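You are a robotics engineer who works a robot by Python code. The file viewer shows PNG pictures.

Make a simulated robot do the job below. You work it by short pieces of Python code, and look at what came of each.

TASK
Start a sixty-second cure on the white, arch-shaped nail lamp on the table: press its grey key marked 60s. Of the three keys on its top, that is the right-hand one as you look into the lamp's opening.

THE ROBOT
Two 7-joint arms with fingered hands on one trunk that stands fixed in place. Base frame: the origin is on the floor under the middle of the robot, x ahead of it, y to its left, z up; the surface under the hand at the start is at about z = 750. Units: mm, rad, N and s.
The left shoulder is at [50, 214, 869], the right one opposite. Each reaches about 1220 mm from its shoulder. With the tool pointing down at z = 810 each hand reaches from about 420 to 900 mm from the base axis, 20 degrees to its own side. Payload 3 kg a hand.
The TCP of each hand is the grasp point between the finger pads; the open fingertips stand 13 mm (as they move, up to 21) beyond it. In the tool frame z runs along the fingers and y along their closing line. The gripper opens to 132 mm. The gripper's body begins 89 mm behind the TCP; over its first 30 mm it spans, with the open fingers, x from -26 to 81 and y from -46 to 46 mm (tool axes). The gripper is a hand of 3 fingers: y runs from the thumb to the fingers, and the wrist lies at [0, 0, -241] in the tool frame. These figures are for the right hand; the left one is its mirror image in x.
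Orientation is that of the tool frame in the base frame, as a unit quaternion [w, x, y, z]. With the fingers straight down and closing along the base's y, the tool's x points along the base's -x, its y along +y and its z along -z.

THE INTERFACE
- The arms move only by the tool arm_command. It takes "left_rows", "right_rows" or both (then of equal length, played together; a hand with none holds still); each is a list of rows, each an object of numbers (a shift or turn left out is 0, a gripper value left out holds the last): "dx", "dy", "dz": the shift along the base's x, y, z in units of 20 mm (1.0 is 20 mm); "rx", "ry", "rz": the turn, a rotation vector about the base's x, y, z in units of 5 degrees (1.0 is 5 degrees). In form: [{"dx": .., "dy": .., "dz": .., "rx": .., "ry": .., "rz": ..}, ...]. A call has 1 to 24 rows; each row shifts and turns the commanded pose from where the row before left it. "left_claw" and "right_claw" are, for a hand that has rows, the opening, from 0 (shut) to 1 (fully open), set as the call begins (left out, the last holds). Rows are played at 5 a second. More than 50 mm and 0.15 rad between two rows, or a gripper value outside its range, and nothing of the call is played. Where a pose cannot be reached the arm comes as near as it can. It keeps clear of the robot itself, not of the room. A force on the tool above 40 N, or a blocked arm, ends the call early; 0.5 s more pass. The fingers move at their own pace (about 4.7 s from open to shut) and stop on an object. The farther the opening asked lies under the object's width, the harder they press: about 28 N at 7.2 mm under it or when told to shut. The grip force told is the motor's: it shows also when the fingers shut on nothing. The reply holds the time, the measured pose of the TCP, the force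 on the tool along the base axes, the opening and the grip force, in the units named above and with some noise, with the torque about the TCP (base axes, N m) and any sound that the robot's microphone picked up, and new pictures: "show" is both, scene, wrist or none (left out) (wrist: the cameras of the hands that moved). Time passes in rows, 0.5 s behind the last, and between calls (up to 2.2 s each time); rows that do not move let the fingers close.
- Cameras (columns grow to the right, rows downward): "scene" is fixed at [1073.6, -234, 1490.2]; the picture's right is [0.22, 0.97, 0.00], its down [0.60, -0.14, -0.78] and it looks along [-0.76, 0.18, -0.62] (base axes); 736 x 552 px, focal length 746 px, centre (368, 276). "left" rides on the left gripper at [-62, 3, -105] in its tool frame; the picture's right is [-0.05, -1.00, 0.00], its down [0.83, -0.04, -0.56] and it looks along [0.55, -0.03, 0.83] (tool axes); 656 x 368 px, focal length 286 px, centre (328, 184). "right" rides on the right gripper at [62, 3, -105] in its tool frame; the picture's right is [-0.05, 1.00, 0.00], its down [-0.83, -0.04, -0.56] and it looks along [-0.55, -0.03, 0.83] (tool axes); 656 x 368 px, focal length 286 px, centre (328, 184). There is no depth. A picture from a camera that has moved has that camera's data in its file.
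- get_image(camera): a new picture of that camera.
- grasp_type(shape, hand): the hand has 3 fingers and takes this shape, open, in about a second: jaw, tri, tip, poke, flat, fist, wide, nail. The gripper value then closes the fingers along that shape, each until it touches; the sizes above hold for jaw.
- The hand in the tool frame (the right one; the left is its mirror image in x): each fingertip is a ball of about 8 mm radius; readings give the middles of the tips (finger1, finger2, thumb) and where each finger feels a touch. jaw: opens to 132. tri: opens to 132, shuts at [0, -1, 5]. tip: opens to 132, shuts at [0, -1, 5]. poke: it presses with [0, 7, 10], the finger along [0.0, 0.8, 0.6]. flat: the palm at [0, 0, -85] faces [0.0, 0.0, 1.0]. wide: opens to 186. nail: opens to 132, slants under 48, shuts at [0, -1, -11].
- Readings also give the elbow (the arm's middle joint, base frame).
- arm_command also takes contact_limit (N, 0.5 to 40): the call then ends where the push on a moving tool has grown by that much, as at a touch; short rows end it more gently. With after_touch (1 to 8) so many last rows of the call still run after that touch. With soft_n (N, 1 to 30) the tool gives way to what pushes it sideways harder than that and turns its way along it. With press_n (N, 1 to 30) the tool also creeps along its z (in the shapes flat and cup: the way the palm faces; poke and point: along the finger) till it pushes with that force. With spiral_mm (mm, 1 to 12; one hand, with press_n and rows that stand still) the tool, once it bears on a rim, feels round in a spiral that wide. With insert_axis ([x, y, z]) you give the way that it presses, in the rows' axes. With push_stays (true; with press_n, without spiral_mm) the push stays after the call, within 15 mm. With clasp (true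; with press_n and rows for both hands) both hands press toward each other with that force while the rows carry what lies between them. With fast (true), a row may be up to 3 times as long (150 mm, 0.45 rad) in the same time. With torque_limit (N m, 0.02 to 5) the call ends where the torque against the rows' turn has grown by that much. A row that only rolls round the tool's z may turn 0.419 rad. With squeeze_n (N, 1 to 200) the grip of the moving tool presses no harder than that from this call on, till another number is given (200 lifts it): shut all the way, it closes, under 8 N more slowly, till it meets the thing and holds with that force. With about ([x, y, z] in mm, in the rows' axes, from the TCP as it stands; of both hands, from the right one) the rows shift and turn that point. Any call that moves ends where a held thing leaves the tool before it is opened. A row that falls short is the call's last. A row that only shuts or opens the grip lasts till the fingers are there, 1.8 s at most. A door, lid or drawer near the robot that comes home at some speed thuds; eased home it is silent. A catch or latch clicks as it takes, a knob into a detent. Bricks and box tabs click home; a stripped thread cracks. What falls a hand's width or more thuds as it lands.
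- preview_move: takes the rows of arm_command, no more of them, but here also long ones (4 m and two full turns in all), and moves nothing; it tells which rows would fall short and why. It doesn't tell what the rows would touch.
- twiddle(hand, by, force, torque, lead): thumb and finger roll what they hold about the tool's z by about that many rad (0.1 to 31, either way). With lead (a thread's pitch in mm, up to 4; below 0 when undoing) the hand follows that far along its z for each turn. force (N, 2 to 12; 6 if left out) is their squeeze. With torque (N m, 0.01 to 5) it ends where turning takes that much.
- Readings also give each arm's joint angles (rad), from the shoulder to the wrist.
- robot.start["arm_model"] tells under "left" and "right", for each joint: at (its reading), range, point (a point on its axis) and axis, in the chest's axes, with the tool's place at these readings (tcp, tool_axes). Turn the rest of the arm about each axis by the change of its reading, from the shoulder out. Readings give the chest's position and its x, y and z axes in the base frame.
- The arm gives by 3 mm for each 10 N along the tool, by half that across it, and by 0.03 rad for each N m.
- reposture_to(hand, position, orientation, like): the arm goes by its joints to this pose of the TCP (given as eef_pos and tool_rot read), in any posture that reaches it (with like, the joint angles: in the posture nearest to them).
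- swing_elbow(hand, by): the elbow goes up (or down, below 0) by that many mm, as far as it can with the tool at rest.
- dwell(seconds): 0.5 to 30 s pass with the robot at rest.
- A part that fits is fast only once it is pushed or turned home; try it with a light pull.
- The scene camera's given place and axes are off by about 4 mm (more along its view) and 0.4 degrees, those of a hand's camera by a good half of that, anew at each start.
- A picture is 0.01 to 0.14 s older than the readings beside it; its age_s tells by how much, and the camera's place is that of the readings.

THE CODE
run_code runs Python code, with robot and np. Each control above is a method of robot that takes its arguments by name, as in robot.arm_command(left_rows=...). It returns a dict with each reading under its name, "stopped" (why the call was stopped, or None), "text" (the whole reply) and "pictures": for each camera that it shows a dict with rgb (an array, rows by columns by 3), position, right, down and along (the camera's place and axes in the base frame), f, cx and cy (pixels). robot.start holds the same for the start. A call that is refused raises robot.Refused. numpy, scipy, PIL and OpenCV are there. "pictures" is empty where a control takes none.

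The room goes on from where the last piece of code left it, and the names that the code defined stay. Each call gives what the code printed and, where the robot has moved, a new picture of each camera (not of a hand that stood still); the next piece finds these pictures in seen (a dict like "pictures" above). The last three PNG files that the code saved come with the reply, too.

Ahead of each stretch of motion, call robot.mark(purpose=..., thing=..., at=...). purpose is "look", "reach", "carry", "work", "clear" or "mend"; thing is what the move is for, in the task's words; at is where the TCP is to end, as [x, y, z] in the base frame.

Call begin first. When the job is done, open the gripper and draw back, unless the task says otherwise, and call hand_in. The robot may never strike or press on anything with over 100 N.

Request:
begin()

```text
The code runs in /workdir/runs/start0.
clock: 0.0
left_eef_pos: [609.6, 159.2, 1019.4]
left_tool_rot: [0.0, 0.067, 0.998, 0.0]
left_wrist_force: [-0.2, 0.4, -1.2]
left_wrist_torque: [0.01, 0.0, 0.04]
left_opening: 131.8
left_grasp_force: 0.0
left_shape: jaw
left_fingertips: [[-12.0, 73.6, 5.3], [11.7, 74.3, 4.9], [-0.8, -73.8, 4.2]]
left_joint angles: [-0.059, 0.152, -0.031, 0.328, 0.056, 0.459, 1.515]
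left_elbow: [375.9, 175.2, 1400.1]
right_eef_pos: [589.8, -361.2, 1091.8]
right_tool_rot: [0.001, 0.067, 0.998, 0.0]
right_wrist_force: [-0.3, 0.3, -0.8]
right_wrist_torque: [-0.03, -0.02, -0.01]
right_opening: 131.7
right_grasp_force: 0.1
right_shape: jaw
right_fingertips: [[12.2, 73.9, 4.4], [-11.6, 73.9, 4.8], [0.2, -74.6, 4.0]]
right_joint angles: [0.099, 0.141, 0.113, 0.272, -0.206, 0.539, -1.642]
right_elbow: [351.2, -312.1, 1426.2]
chest position: [0.8, -1.3, 952.6]
chest axes: [[1.0, 0.0, 0.0], [0.0, 1.0, 0.0], [0.0, 0.0, 1.0]]
at 0 s; pictures: scene, right, left
```

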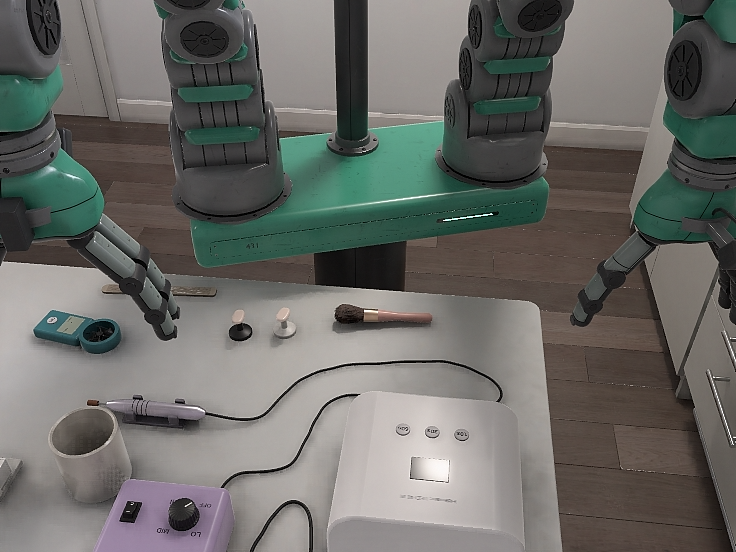

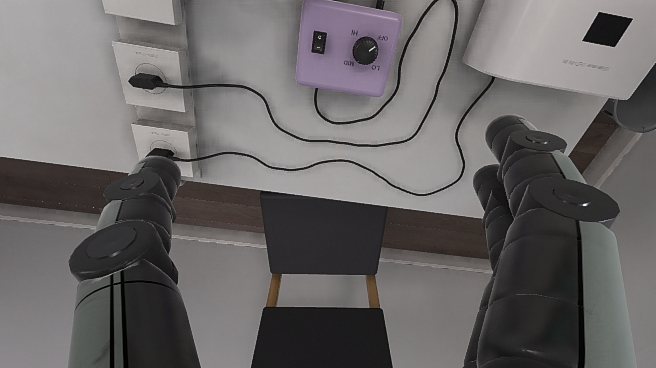

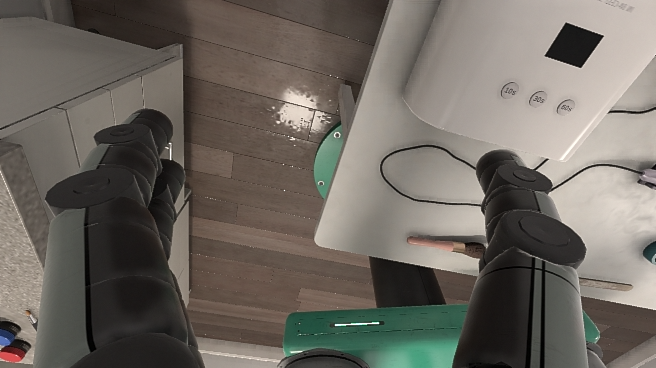

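```python
from PIL import Image
import cv2
P=robot.start['pictures']
for k,p in P.items():
    print(k,{a:(np.round(b,4).tolist() if a!='rgb' else b.shape) for a,b in p.items()})
def crop(p,x0,y0,x1,y1,s,name):
    im=Image.fromarray(np.asarray(p['rgb']).astype(np.uint8)).crop((x0,y0,x1,y1)).resize(((x1-x0)*s,(y1-y0)*s),Image.BICUBIC); im.save(name)
crop(P['scene'],380,405,480,495,10,'a.png')
crop(P['left'],485,10,615,130,8,'b.png')
print({k:v for k,v in robot.start.items() if k not in('pictures','text')})
```

```text
scene {'position': [1073.6, -234.0, 1490.2], 'right': [0.2235, 0.9747, 0.0], 'down': [0.6046, -0.1386, -0.7843], 'along': [-0.7645, 0.1753, -0.6203], 'f': 746.3, 'cx': 368.0, 'cy': 276.0, 'age_s': 0.085, 'rgb': (552, 736, 3)}
right {'position': [526.2, -348.4, 1197.4], 'right': [0.1848, 0.9828, -0.0017], 'down': [0.8169, -0.1527, 0.5561], 'along': [0.5463, -0.1041, -0.8311], 'f': 286.3, 'cx': 328.0, 'cy': 184.0, 'age_s': 0.097, 'rgb': (368, 656, 3)}
left {'position': [671.6, 153.5, 1122.5], 'right': [-0.0794, -0.9968, 0.001], 'down': [-0.8287, 0.0666, 0.5558], 'along': [-0.554, 0.0433, -0.8314], 'f': 286.3, 'cx': 328.0, 'cy': 184.0, 'age_s': 0.082, 'rgb': (368, 656, 3)}
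{'stopped': None, 'clock': 0.0, 'left_eef_pos': [609.6, 159.2, 1019.4], 'left_tool_rot': [0.0, 0.067, 0.998, 0.0], 'left_wrist_force': [-0.2, 0.4, -1.2], 'left_wrist_torque': [0.01, 0.0, 0.04], 'left_opening': 131.8, 'left_grasp_force': 0.0, 'left_shape': 'jaw', 'left_fingertips': [[-12.0, 73.6, 5.3], [11.7, 74.3, 4.9], [-0.8, -73.8, 4.2]], 'left_joint angles': [-0.059, 0.152, -0.031, 0.328, 0.056, 0.459, 1.515], 'left_elbow': [375.9, 175.2, 1400.1], 'right_eef_pos': [589.8, -361.2, 1091.8], 'right_tool_rot': [0.001, 0.067, 0.998, 0.0], 'right_wrist_force': [-0.3, 0.3, -0.8], 'right_wrist_torque': [-0.03, -0.02, -0.01], 'right_opening': 131.7, 'right_grasp_force': 0.1, 'right_shape': 'jaw', 'right_fingertips': [[12.2, 73.9, 4.4], [-11.6, 73.9, 4.8], [0.2, -74.6, 4.0]], 'right_joint angles': [0.099, 0.141, 0.113, 0.272, -0.206, 0.539, -1.642], 'right_elbow': [351.2, -312.1, 1426.2], 'chest position': [0.8, -1.3, 952.6], 'chest axes': [[1.0, 0.0, 0.0], [0.0, 1.0, 0.0], [0.0, 0.0, 1.0]], 'arm_model': {'left': {'at': [-0.05899, 0.15132, -0.03072, 0.32777, 0.05637, 0.4585, 1.51407], 'range': [[-2.46091, 2.46091], [-0.41888, 0.64577], [-0.62832, 0.62832], [-0.29671, 0.64577], [-2.86234, 2.86234], [-0.68068, 0.68068], [-3.00197, 3.00197]], 'point': [[50.0, 213.7, -85.0], [84.0, 211.7, 147.2], [150.2, 205.5, 283.3], [378.2, 176.7, 448.5], [452.3, 171.1, 433.8], [609.8, 159.2, 307.1], [609.8, 159.2, 247.1]], 'axis': [[0.0, 0.0, 1.0], [0.1769, 2.9948, 0.0], [-1.7941, 0.106, 0.8775], [0.3432, 3.9791, 0.2211], [-0.9782, 0.0736, 0.194], [0.225, 2.9916, -0.0002], [0.0001, 0.0001, 1.0]], 'slides': [False, False, False, False, False, False, False], 'tcp': [609.7, 159.2, 65.7], 'tool_axes': [[-0.9913, 0.1314, 0.0001], [0.1314, 0.9913, -0.0001], [-0.0001, -0.0001, -1.0]]}, 'right': {'at':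 [0.09861, 0.14207, 0.11275, 0.2721, -0.20525, 0.53878, -1.64166], 'range': [[-2.46091, 2.46091], [-0.41888, 0.64577], [-0.62832, 0.62832], [-0.29671, 0.64577], [-2.86234, 2.86234], [-0.68068, 0.68068], [-3.00197, 3.00197]], 'point': [[50.0, -213.8, -85.0], [81.8, -216.9, 147.7], [143.1, -231.5, 285.3], [347.7, -311.5, 473.4], [421.8, -326.7, 476.8], [589.3, -361.1, 378.9], [589.3, -361.1, 318.9]], 'axis': [[0.0, 0.0, -1.0], [0.2955, 2.9854, 0.0], [1.8123, -0.1794, -0.8267], [0.7521, 3.8432, 0.8147], [0.9785, -0.2011, 0.0456], [0.6041, 2.9386, 0.0004], [0.0, 0.0001, -1.0]], 'slides': [False, False, False, False, False, False, False], 'tcp': [589.3, -361.1, 137.6], 'tool_axes': [[-0.9913, 0.1315, 0.0], [0.1315, 0.9913, 0.0001], [0.0, 0.0001, -1.0]]}}}
at 0 s; pictures: a.png, b.png
```

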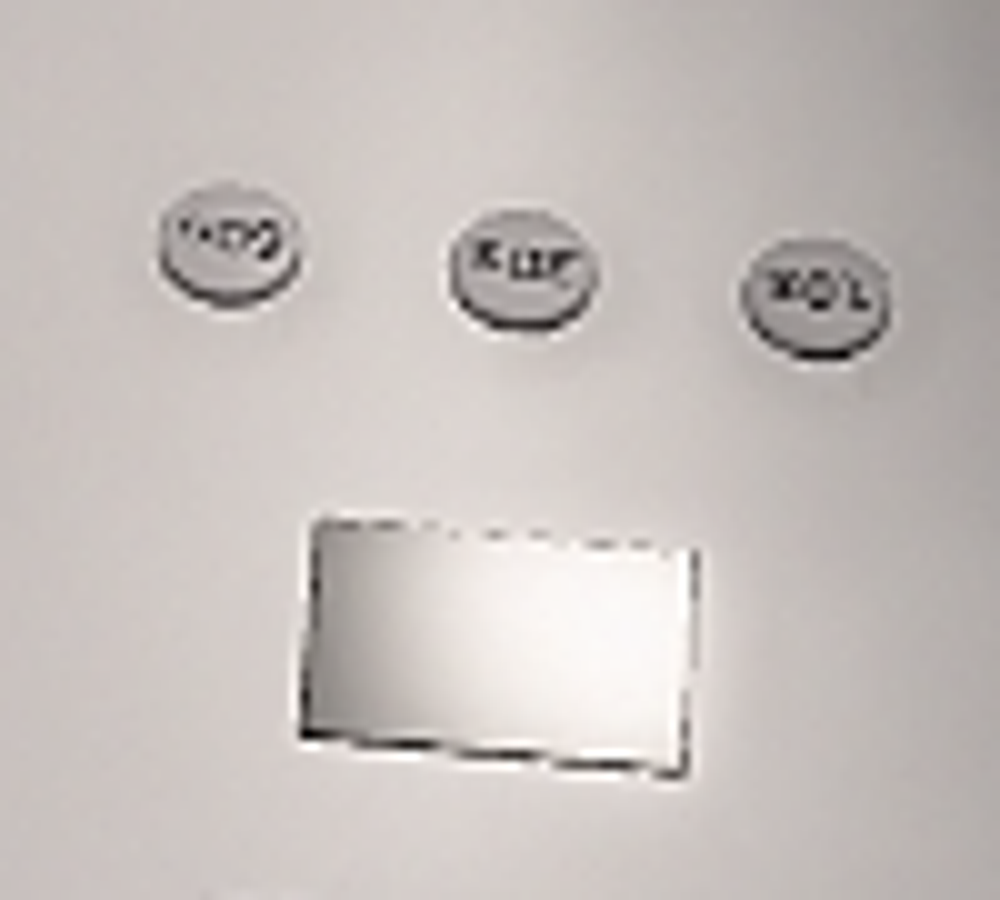

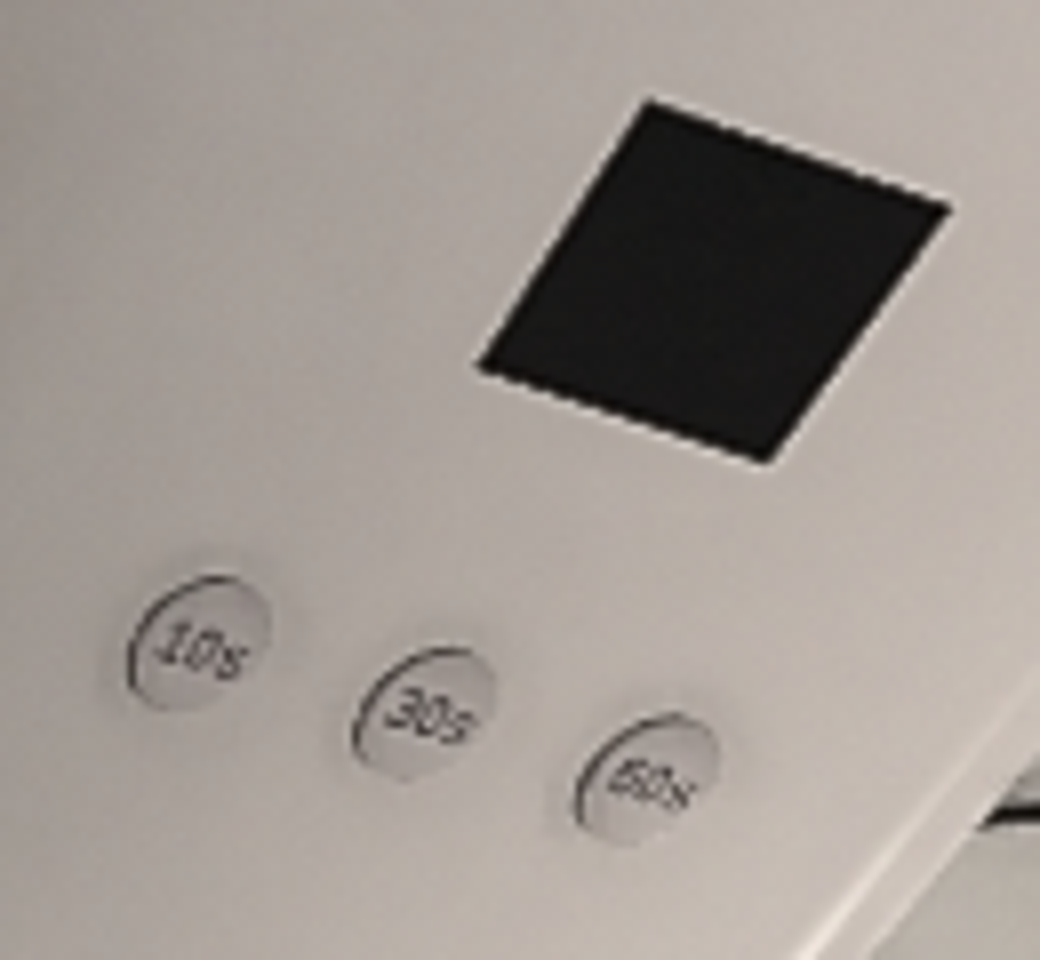

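```python
def ray(p,u,v):
    d=np.array(p['along'])+np.array(p['right'])*(u-p['cx'])/p['f']+np.array(p['down'])*(v-p['cy'])/p['f']
    return np.array(p['position'],float),d/np.linalg.norm(d)
def tri(rs):
    A=sum(np.eye(3)-np.outer(d,d) for o,d in rs); b=sum((np.eye(3)-np.outer(d,d))@o for o,d in rs)
    X=np.linalg.solve(A,b)
    return X,[round(float(np.linalg.norm(np.cross(X-o,d))),1) for o,d in rs]
def proj(p,X):
    d=np.array(X)-np.array(p['position']); z=d@np.array(p['along'])
    return np.array([p['cx']+p['f']*(d@np.array(p['right']))/z,p['cy']+p['f']*(d@np.array(p['down']))/z])
pts={'60':((403.0,428.8),(566.4,107.9)),'30':((432.4,431.5),(538.5,99.6)),'10':((461.7,434.2),(510.3,90.9)),
'd1':((411.5,456.9),(485+768/8,10+465/8)),'d2':((449.9,459.8),(485+476/8,10+367/8)),'d3':((448.8,482.6),(485+648/8,10+98/8)),'d4':((410.1,478.7),(485+952/8,10+207/8))}
T={}
for k,(s,l) in pts.items():
    X,e=tri([ray(P['scene'],*s),ray(P['left'],*l)]);T[k]=X;print(k,X.round(1),e,proj(P['right'],X).round(1))
crop(P['right'],560,0,656,80,10,'a.png')
crop(P['scene'],310,370,560,552,4,'b.png')
crop(P['left'],380,0,656,200,4,'c.png')
```

```text
60 [556.7 -74.9 846.6] [2.1, 2.1] [609.5 -32.8]
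30 [567.7 -44.4 846.9] [2.0, 2.0] [639.3 -26.4]
10 [578.7 -14.4 847.5] [1.9, 1.9] [668.4 -19.8]
d1 [593.9 -75.5 844.7] [1.8, 1.8] [595.   10.8]
d2 [607.8 -37.1 846.4] [1.8, 1.8] [630.9  18.1]
d3 [633.7 -46.8 845.2] [1.3, 1.3] [611.4  46.2]
d4 [620.1 -84.3 844.6] [1.6, 1.6] [578.6  39.7]
at 0 s; pictures: a.png, b.png, c.png
```

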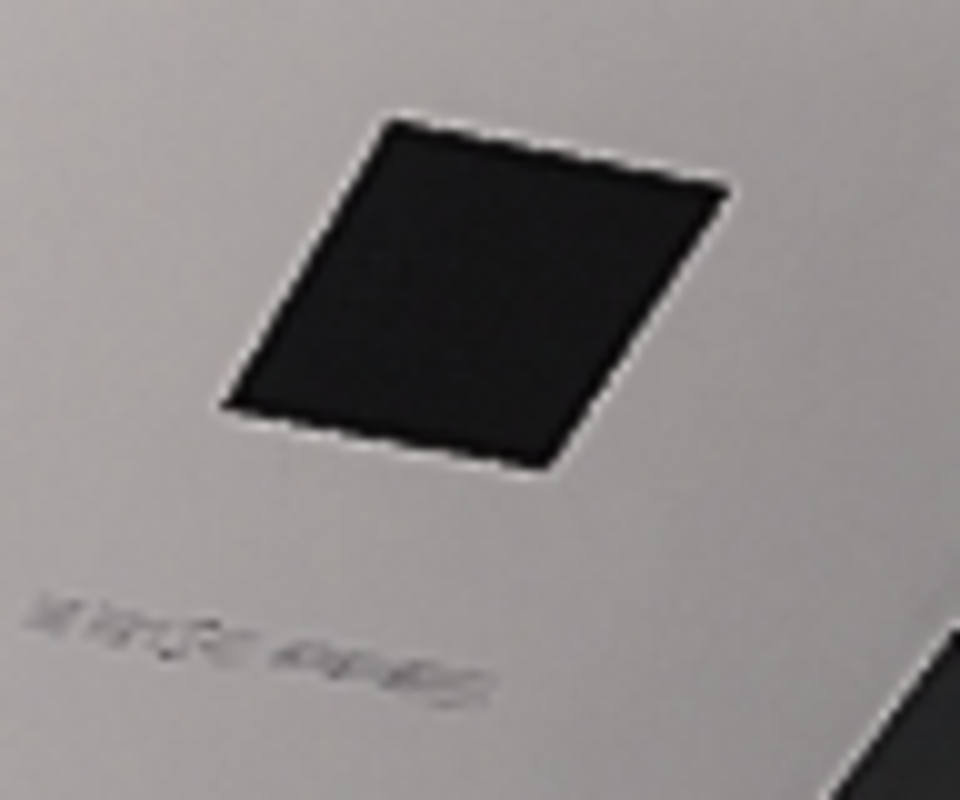

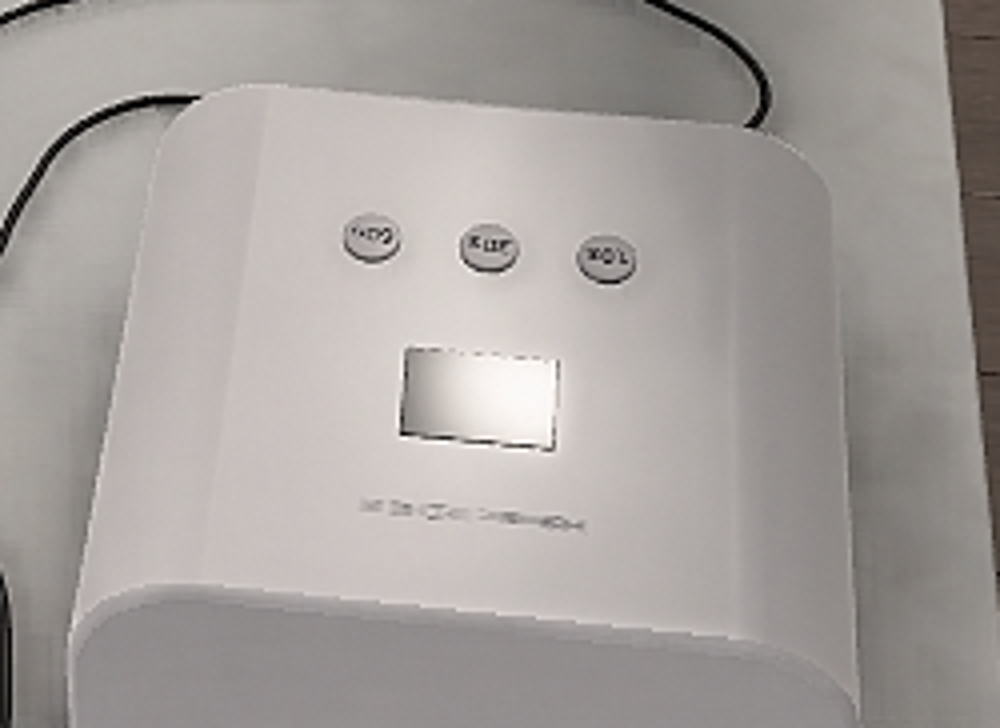

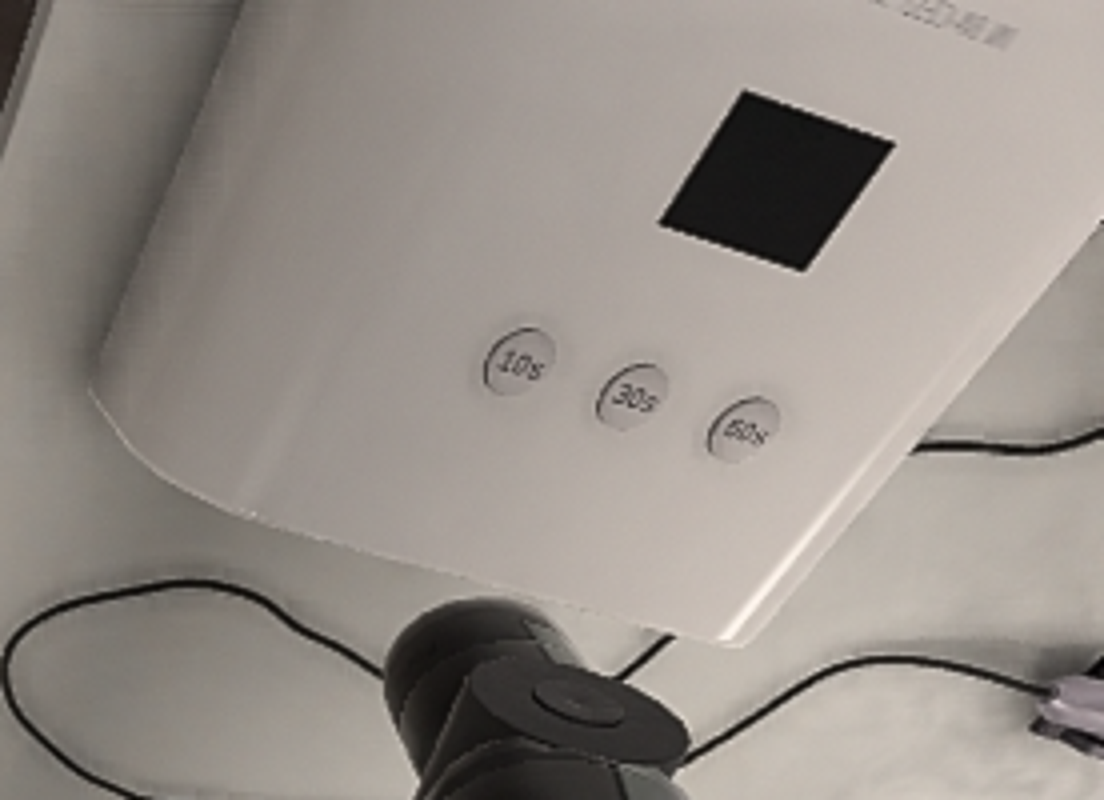

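```python
from scipy.optimize import least_squares
from scipy.spatial.transform import Rotation as R
obs=[('scene',P['scene'],k,v[0]) for k,v in pts.items()]+[('left',P['left'],k,v[1]) for k,v in pts.items()]
obs+=[('right',P['right'],k,uv) for k,uv in {'d1':(598.9,11.7),'d2':(633.3,18.7),'d3':(614.8,47.3),'d4':(582.0,40.7)}.items()]
def adj(p,e):
    M=np.array([p['right'],p['down'],p['along']]).T
    M2=M@R.from_rotvec(e[3:]).as_matrix()
    return dict(position=np.array(p['position'])+M@e[:3],right=M2[:,0],down=M2[:,1],along=M2[:,2],f=p['f'],cx=p['cx'],cy=p['cy'])
def bundle(obs):
    cams=['scene','left','right'];ks=list(T)
    sig={'scene':np.r_[2.5,2.5,4,[0.004]*3],'left':np.r_[1.5,1.5,2,[0.0025]*3],'right':np.r_[1.5,1.5,2,[0.0025]*3]}
    def f(x):
        E={c:x[6*i:6*i+6]*sig[c] for i,c in enumerate(cams)};X={k:x[18+3*i:21+3*i] for i,k in enumerate(ks)}
        r=[x[:18]]
        for c,p,k,uv in obs: r.append((proj(adj(p,E[c]),X[k])-uv)/0.5)
        r.append([(X['60'][2]-X['30'][2])/.2,(X['10'][2]-X['30'][2])/.2]+[(X[k][2]-X['d1'][2])/.2 for k in('d2','d3','d4')])
        return np.concatenate(r)
    s=least_squares(f,np.r_[np.zeros(18),np.concatenate([T[k] for k in ks])])
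    C=np.linalg.inv(s.jac.T@s.jac)
    print('cost',s.cost,'sd',np.sqrt(np.diag(C))[18:21].round(1))
    return {k:s.x[18+3*i:21+3*i] for i,k in enumerate(ks)},{c:s.x[6*i:6*i+6]*sig[c] for i,c in enumerate(cams)}
B,E=bundle(obs)
for k in B: print(k,B[k].round(1))
robot.mark(purpose='reach',thing='the 60s key of the nail lamp',at=(B['60']+[0,0,45]).round().tolist())
r=robot.grasp_type(shape='poke',hand='left');print(r['text'])
```

```text
cost 4.150896887094866 sd [1.5 1.6 2.1]
60 [558.5 -74.2 847.7]
30 [569.2 -43.9 847.8]
10 [580.1 -14.1 847.8]
d1 [595.5 -74.7 846. ]
d2 [609.  -37.1 846.1]
d3 [635.1 -46.4 846. ]
d4 [621.6 -83.7 845.9]
clock: 1.6
left_eef_pos: [609.6, 159.2, 1019.4]
left_tool_rot: [0.0, 0.066, 0.998, 0.0]
left_wrist_force: [-0.2, 0.5, -0.6]
left_wrist_torque: [-0.01, 0.02, 0.0]
left_opening: 0.0
left_grasp_force: 0.1
left_shape: poke
left_fingertips: [[-12.4, 14.8, -18.9], [12.1, 15.1, -18.2], [-0.3, 25.9, -15.1]]
left_joint angles: [-0.059, 0.152, -0.031, 0.328, 0.056, 0.459, 1.515]
left_elbow: [375.9, 175.2, 1400.1]
right_eef_pos: [589.7, -361.1, 1091.8]
right_tool_rot: [0.001, 0.067, 0.998, 0.0]
right_wrist_force: [0.4, 0.1, -0.1]
right_wrist_torque: [-0.02, -0.03, 0.0]
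right_opening: 131.7
right_grasp_force: 0.0
right_shape: jaw
right_fingertips: [[12.2, 73.9, 4.4], [-11.6, 73.9, 4.8], [0.2, -74.6, 4.0]]
right_joint angles: [0.099, 0.141, 0.113, 0.272, -0.206, 0.539, -1.642]
right_elbow: [351.2, -312.1, 1426.2]
chest position: [0.8, -1.3, 952.6]
chest axes: [[1.0, 0.0, 0.0], [0.0, 1.0, 0.0], [0.0, 0.0, 1.0]]
at 2 s; pictures: scene, left
```

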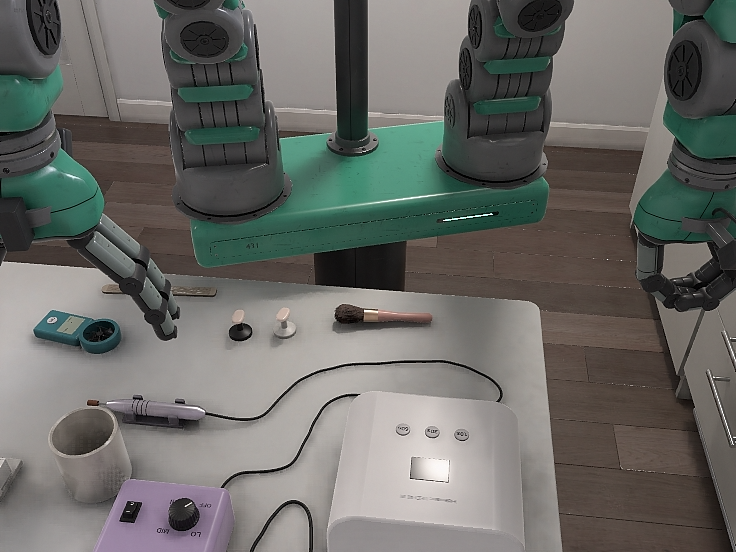

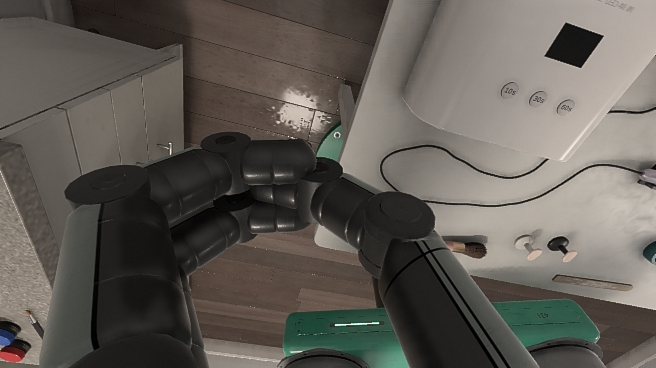

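```python
g=robot.get_image(camera='left');print(g['text'])
g2=robot.get_image(camera='scene')
crop(g['pictures']['left'],130,100,450,300,4,'a.png')
crop(g2['pictures']['scene'],616,200,736,330,8,'b.png')
```

```text
taken
at 2 s; pictures: a.png, b.png
```

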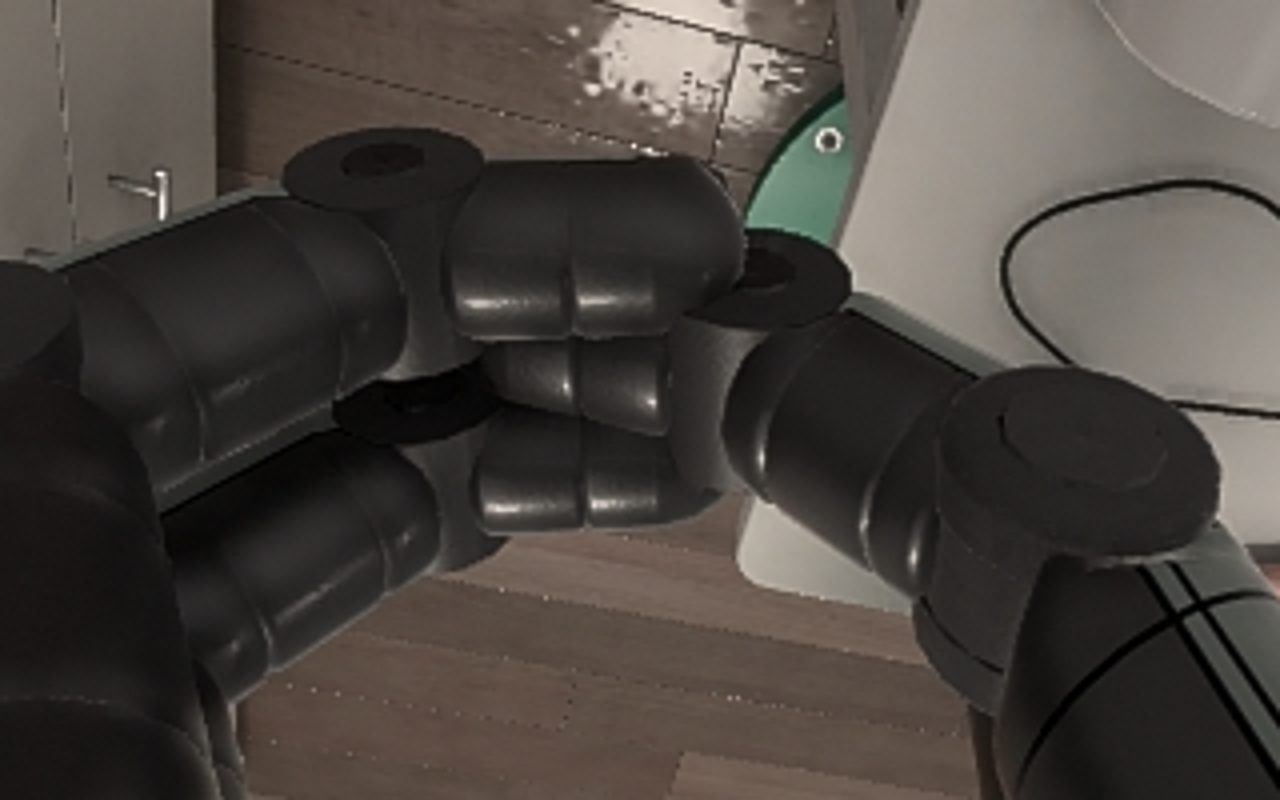

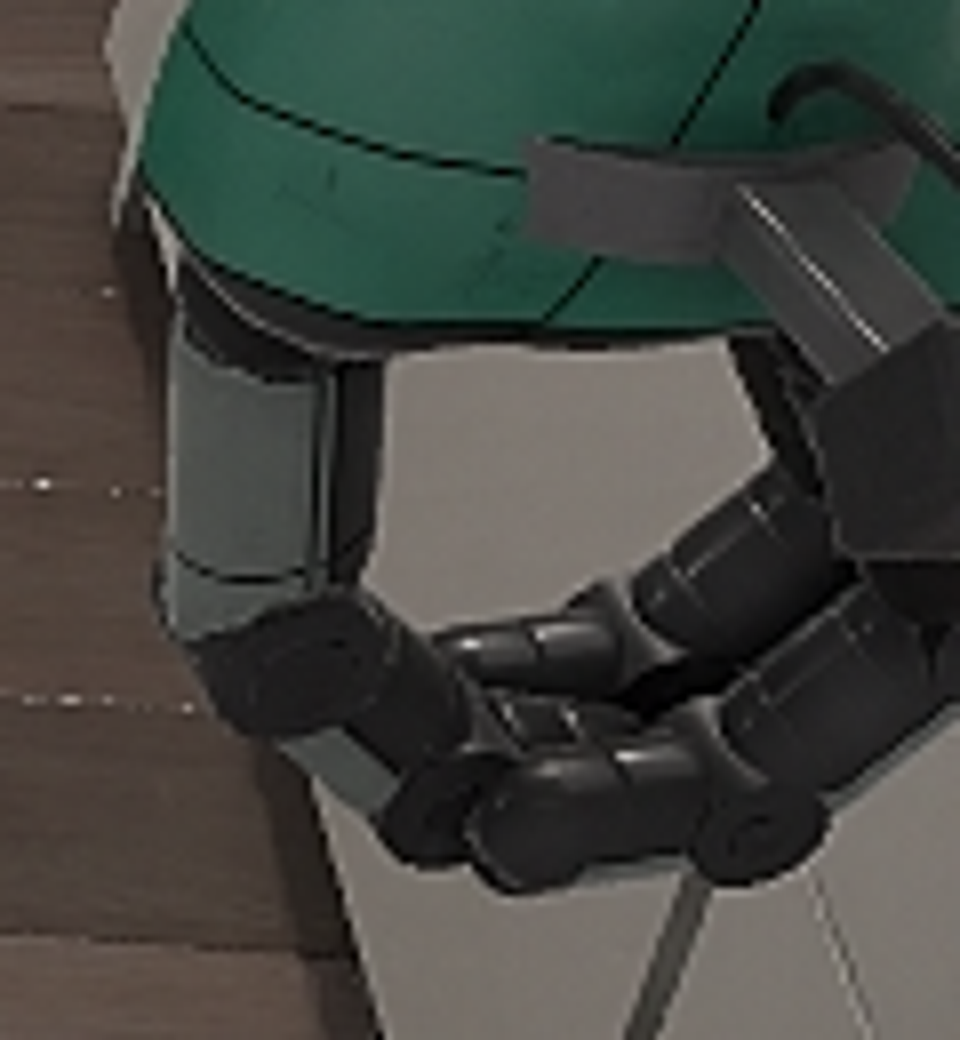

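```python
r=robot.dwell(seconds=0.5);print({k:v for k,v in r.items() if k.startswith('left') or k in('clock','stopped')})
```

```text
{'stopped': None, 'clock': 2.1, 'left_eef_pos': [609.6, 159.2, 1019.4], 'left_tool_rot': [0.0, 0.066, 0.998, 0.0], 'left_wrist_force': [-0.9, 0.0, -0.4], 'left_mean force': [-0.22, 0.11, -0.06], 'left_wrist_torque': [-0.01, -0.02, -0.02], 'left_opening': 0.0, 'left_grasp_force': 0.1, 'left_shape': 'poke', 'left_fingertips': [[-11.5, 15.2, -20.9], [11.9, 15.0, -20.7], [0.5, 26.4, -17.2]], 'left_joint angles': [-0.059, 0.152, -0.031, 0.328, 0.056, 0.459, 1.515], 'left_elbow': [375.9, 175.2, 1400.1]}
at 2 s; pictures: scene
```

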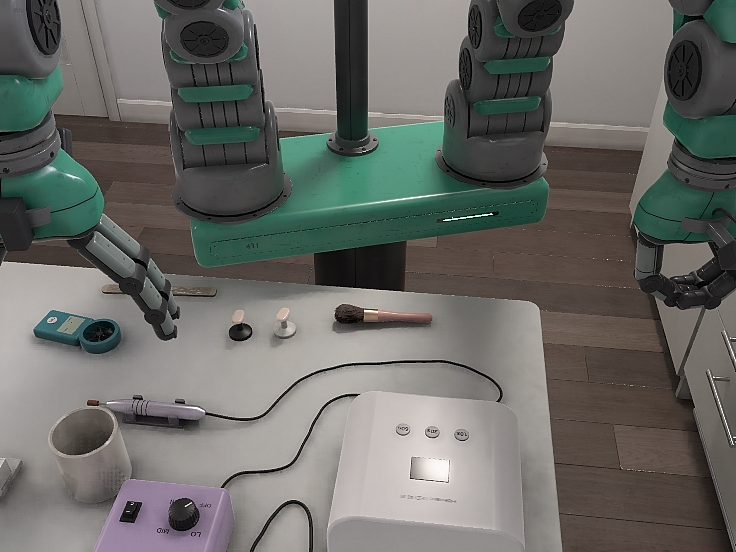

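```python
def path_rows(d,n,rv=(0,0,0),zpow=1.0):
    s=np.linspace(0,1,n+1);s=3*s**2-2*s**3
    pos=np.c_[s*d[0],s*d[1],s**zpow*d[2]];dp=np.diff(pos,axis=0)/20
    dr=np.outer(np.diff(s),np.degrees(rv))/5
    return [dict(zip(('dx','dy','dz','rx','ry','rz'),map(float,np.r_[a,b]))) for a,b in zip(dp,dr)]
def show(r): print({k:v for k,v in r.items() if not k.startswith(('right','chest')) and k not in('pictures','text')})
goal=B['60']+[0,-0.6,70]
rows=path_rows(goal-np.array(r['left_eef_pos']),12,zpow=1.5)
pv=robot.preview_move(left_rows=rows);print(pv['text'])
```

```text
every row is in reach
left fingertips at the last pose, as now bent (base frame): [[572.0, -61.0, 938.0], [549.0, -58.0, 938.0], [562.0, -49.0, 935.0]]
at 2 s; pictures: scene
```

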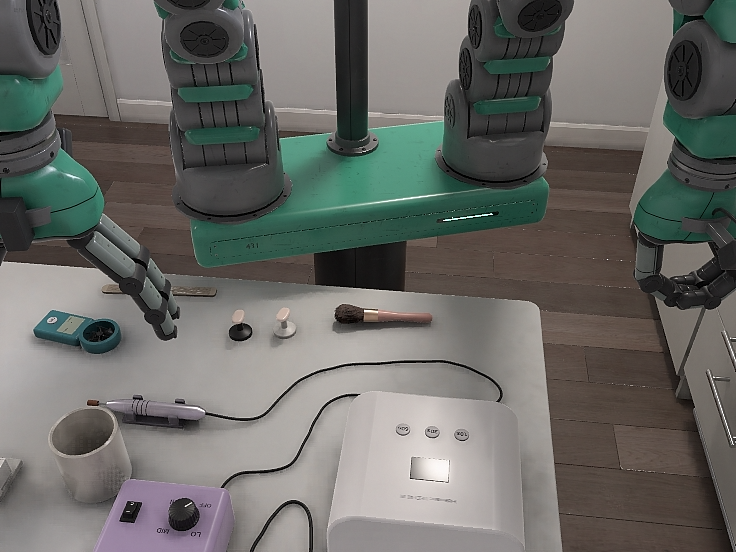

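```python
robot.mark(purpose='reach',thing='the 60s key of the nail lamp',at=goal.round().tolist())
r=robot.arm_command(left_rows=rows,left_claw=1.0);show(r)
```

```text
{'stopped': None, 'clock': 5.0, 'left_eef_pos': [557.7, -75.3, 917.0], 'left_tool_rot': [0.0, 0.066, 0.998, 0.0], 'left_wrist_force': [-0.3, -0.6, 0.1], 'left_wrist_torque': [-0.02, 0.01, -0.01], 'left_opening': 0.0, 'left_grasp_force': 0.1, 'left_shape': 'poke', 'left_fingertips': [[-11.7, 15.5, -20.7], [11.7, 15.4, -19.8], [-0.2, 27.6, -18.1]], 'left_joint angles': [-0.332, 0.188, -0.173, 0.353, 0.318, 0.386, 1.831], 'left_elbow': [364.8, 1.6, 1341.4], "left joints allow a turn about the tool's z of": [5.236, -1.222]}
at 5 s; pictures: scene, left
```

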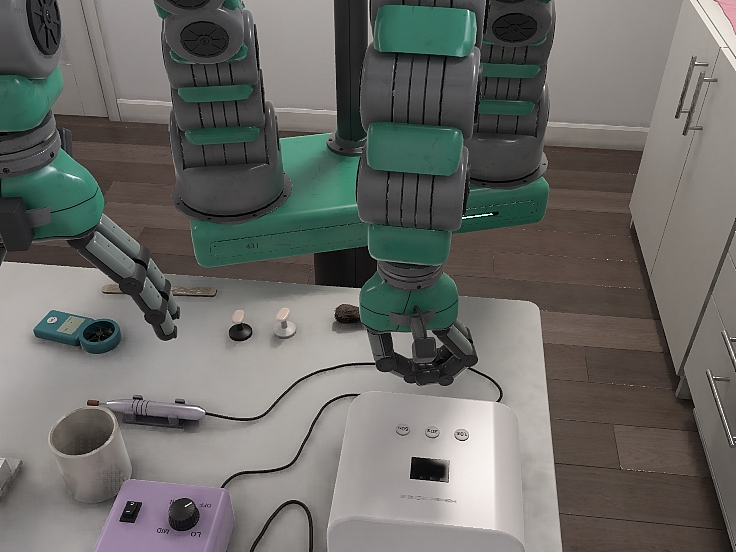

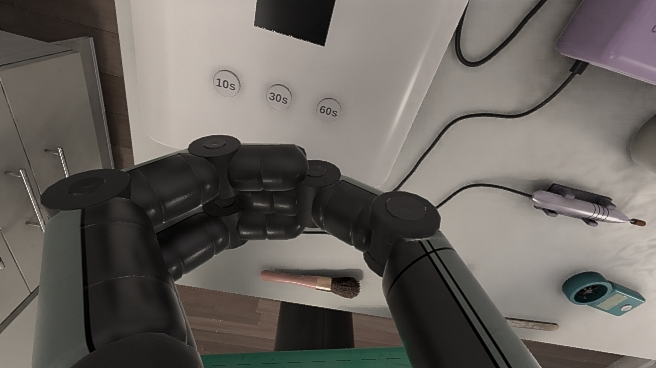

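```python
L1=seen['left'];S1=seen['scene']
crop(L1,200,10,360,130,8,'a.png')
crop(L1,170,120,450,270,5,'b.png')
crop(S1,355,310,495,450,8,'c.png')
for k in B: print(k,proj(L1,B[k]).round(1),proj(adj(L1,E['left']),B[k]).round(1))
```

```text
60 [328.5 110.8] [328.9 110.1]
30 [277.7  97.5] [278.6  96.9]
10 [224.9  83.4] [226.3  82.9]
d1 [324.3  45.6] [324.8  45.5]
d2 [252.7  24.4] [253.9  24.5]
d3 [259.5 -38.3] [260.8 -37.4]
d4 [337.4 -12.2] [337.8 -11.7]
at 5 s; pictures: a.png, b.png, c.png
```

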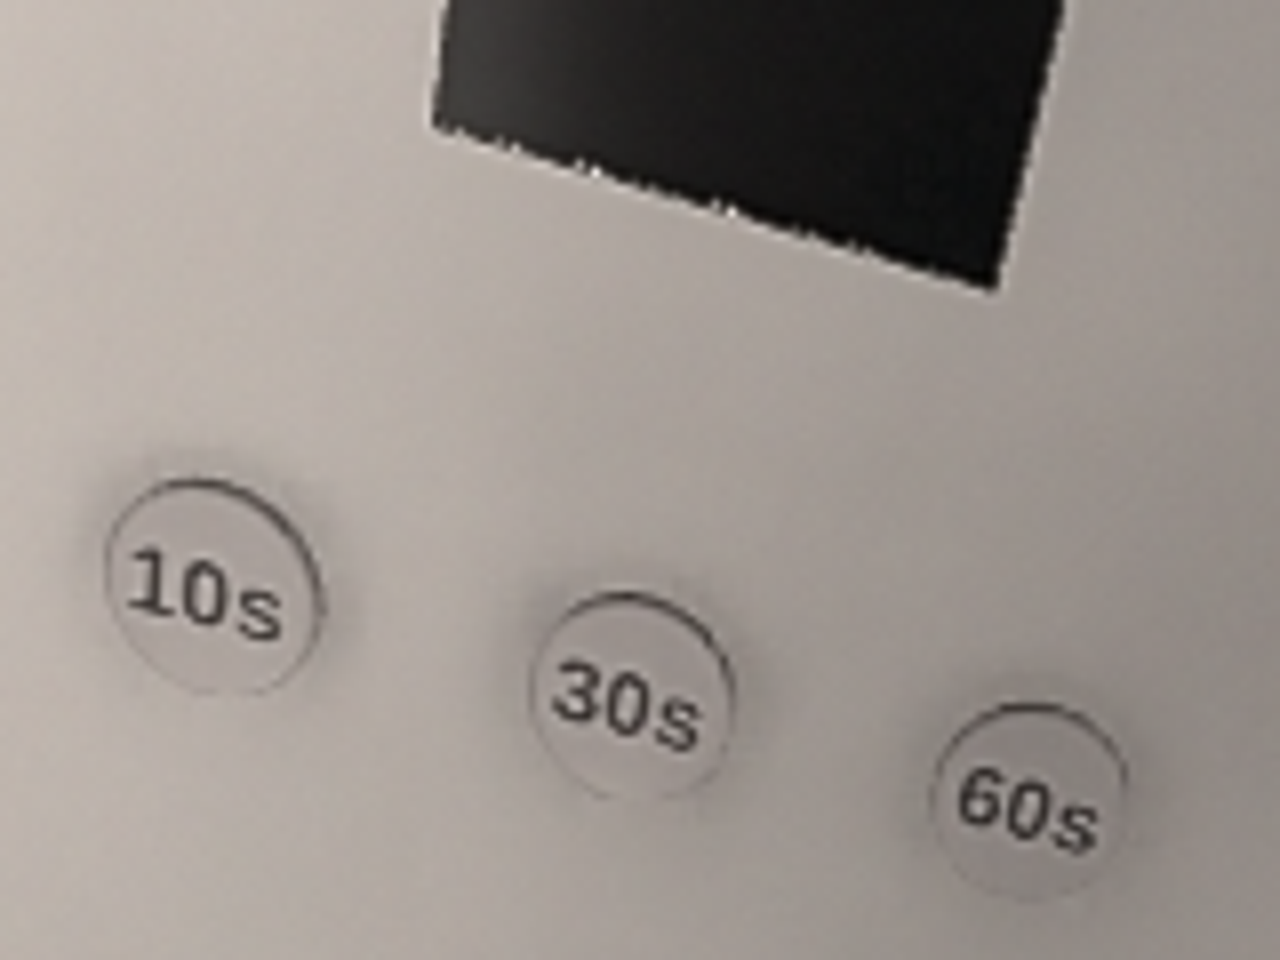

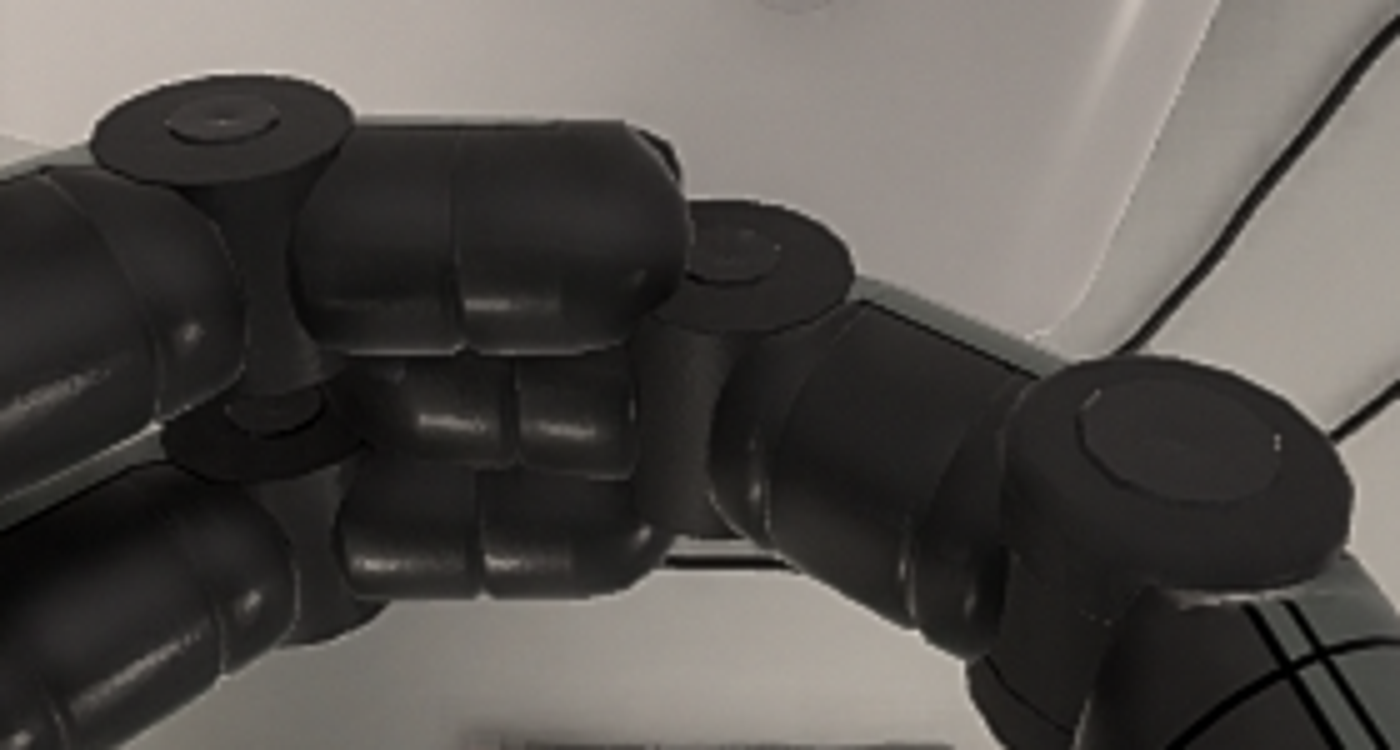

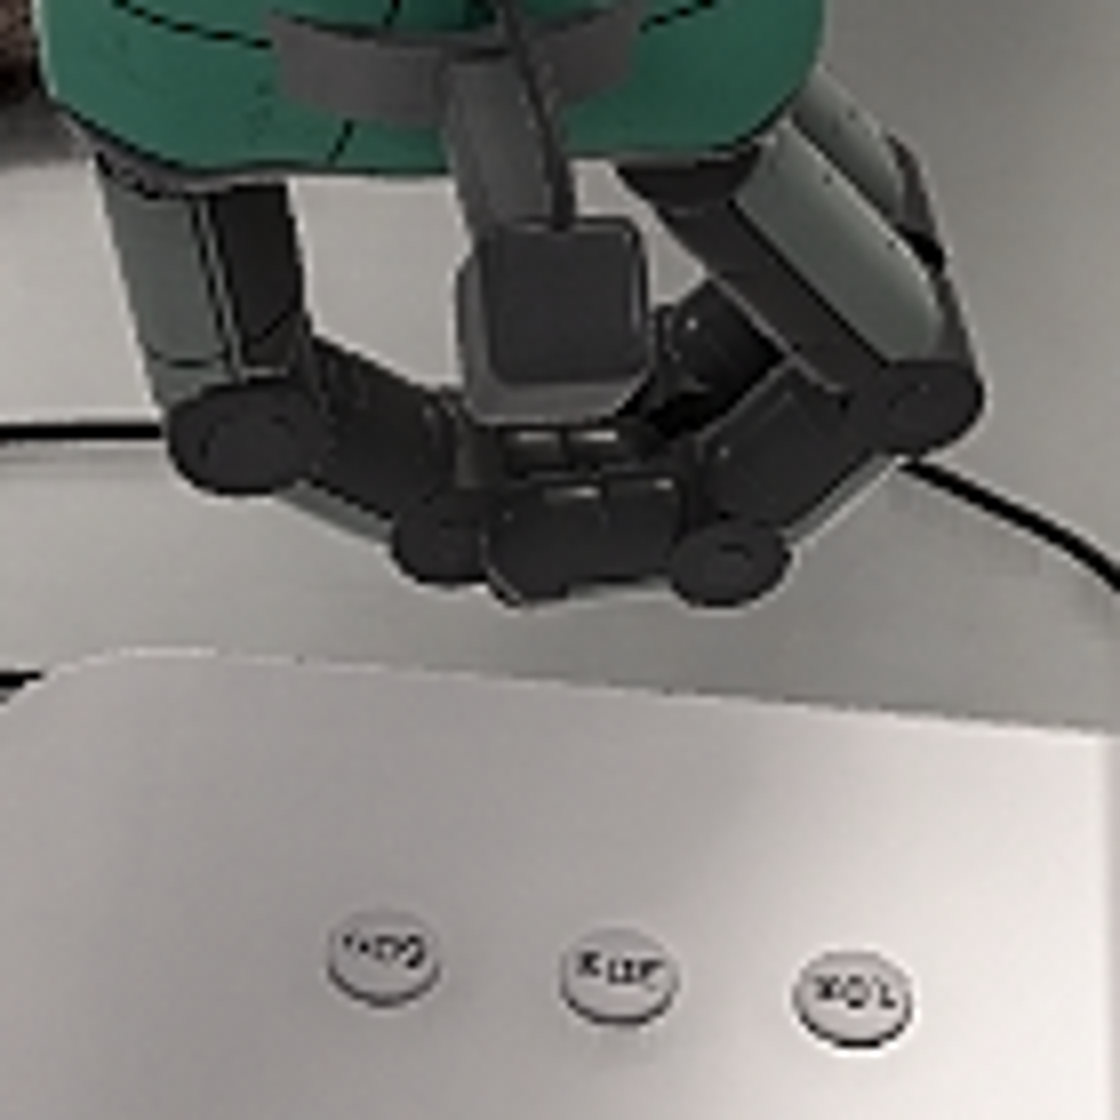

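```python
obs+=[('left',L1,k,uv) for k,uv in {'60':(200+1029/8,10+806/8),'30':(200+631/8,10+701/8),'10':(200+212/8,10+593/8),'d1':(200+998/8,10+292/8),'d2':(200+432/8,10+124/8)}.items()]
B,E=bundle(obs);print(B['60'].round(1),B['d1'].round(1),E['left'].round(4))
goal=B['60']+[0,-0.6,40]
robot.mark(purpose='reach',thing='the 60s key of the nail lamp',at=goal.round().tolist())
r=robot.arm_command(left_rows=path_rows(goal-np.array(r['left_eef_pos']),6),left_claw=0.0);show(r)
```

```text
cost 4.685789678247961 sd [1.3 1.3 1.7]
[558.2 -74.  847.8] [595.1 -74.7 846.1] [-3.834e-01  5.798e-01 -1.880e+00 -1.200e-03  0.000e+00  1.600e-03]
{'stopped': None, 'clock': 6.8, 'left_eef_pos': [559.2, -73.7, 888.9], 'left_tool_rot': [0.0, 0.066, 0.998, 0.0], 'left_wrist_force': [0.2, -0.9, -0.4], 'left_wrist_torque': [0.0, -0.03, -0.01], 'left_opening': 0.0, 'left_grasp_force': 0.0, 'left_shape': 'poke', 'left_fingertips': [[-12.2, 16.9, -21.7], [12.3, 16.1, -22.4], [-0.3, 27.1, -18.8]], 'left_joint angles': [-0.339, 0.199, -0.175, 0.365, 0.325, 0.36, 1.82], 'left_elbow': [373.1, 2.5, 1325.1], "left joints allow a turn about the tool's z of": [5.236, -1.222]}
at 7 s; pictures: scene, left
```

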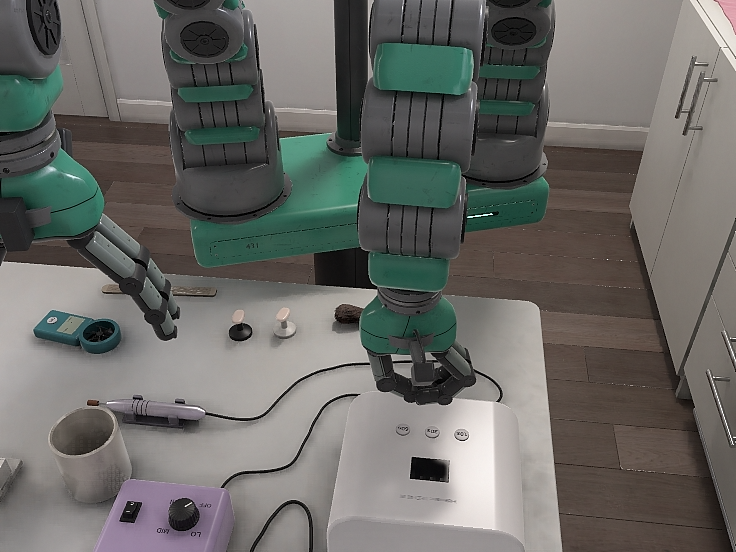

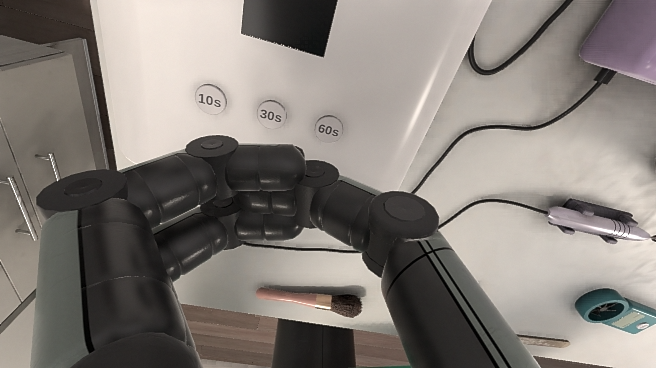

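```python
L2=seen['left']
def Rt(r):
    w,x,y,z=r['left_tool_rot'];return R.from_quat([x,y,z,w]).as_matrix()
def tool_pt(p,r,uv,x):
    o,d=ray(p,*uv);M=Rt(r);o=M.T@(o-np.array(r['left_eef_pos']));d=M.T@d
    return o+d*(x-o[0])/d[0]
A=adj(L2,E['left'])
for n,uv,x in (('thumb knuckle',(315.5,171),-9),('thumb mid',(404,208),-11),('f1 knuckle',(212,146),-21),('knuckle rim',(339.5,175),-8)):
    print(n,tool_pt(L2,r,uv,x).round(1),tool_pt(A,r,uv,x).round(1))
print('key px',proj(A,B['60']).round(1))
im=cv2.resize(np.ascontiguousarray(L2['rgb'][90:260,170:450]),None,fx=5,fy=5,interpolation=cv2.INTER_CUBIC)
for t in r['left_fingertips']+[[0,4.5,-16]]:
    u=(proj(A,np.array(r['left_eef_pos'])+Rt(r)@np.array(t))-[170,90])*5
    cv2.circle(im,(int(u[0]),int(u[1])),6,(255,0,0),2)
Image.fromarray(im).save('a.png')
kn=np.array([0,4.5,-16.]);M=Rt(r);rv=-M[:,0]*np.radians(17);M2=R.from_rotvec(rv).as_matrix()@M
goal=B['60']+[0,0,8+10]-M2@kn
print(goal.round(1),[(M2@(np.array(t)-kn)).round(1) for t in r['left_fingertips']+[[0,-22,-39]]])
rows=path_rows(goal-np.array(r['left_eef_pos']),7,rv)
print(robot.preview_move(left_rows=rows)['text'])
```

```text
thumb knuckle [ -9.    4.6 -16. ] [ -9.    5.  -17.2]
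thumb mid [-11.  -22.1 -37.9] [-11.  -21.9 -39.3]
f1 knuckle [-21.   36.6 -23.7] [-21.   37.4 -24.6]
knuckle rim [ -8.   -4.1 -16.4] [ -8.   -3.8 -17.6]
key px [328.6 131.9]
[558.2 -73.6 849.2] [array([13.4,  8.5,  9.1]), array([-11. ,  10.8,   9.5]), array([ 3. , 20.6,  9.3]), array([ -4.2, -31.8,  14.2])]
every row is in reach
left fingertips at the last pose, as now bent (base frame): [[571.0, -66.0, 875.0], [547.0, -63.0, 875.0], [561.0, -54.0, 875.0]]
at 7 s; pictures: scene, a.png
```

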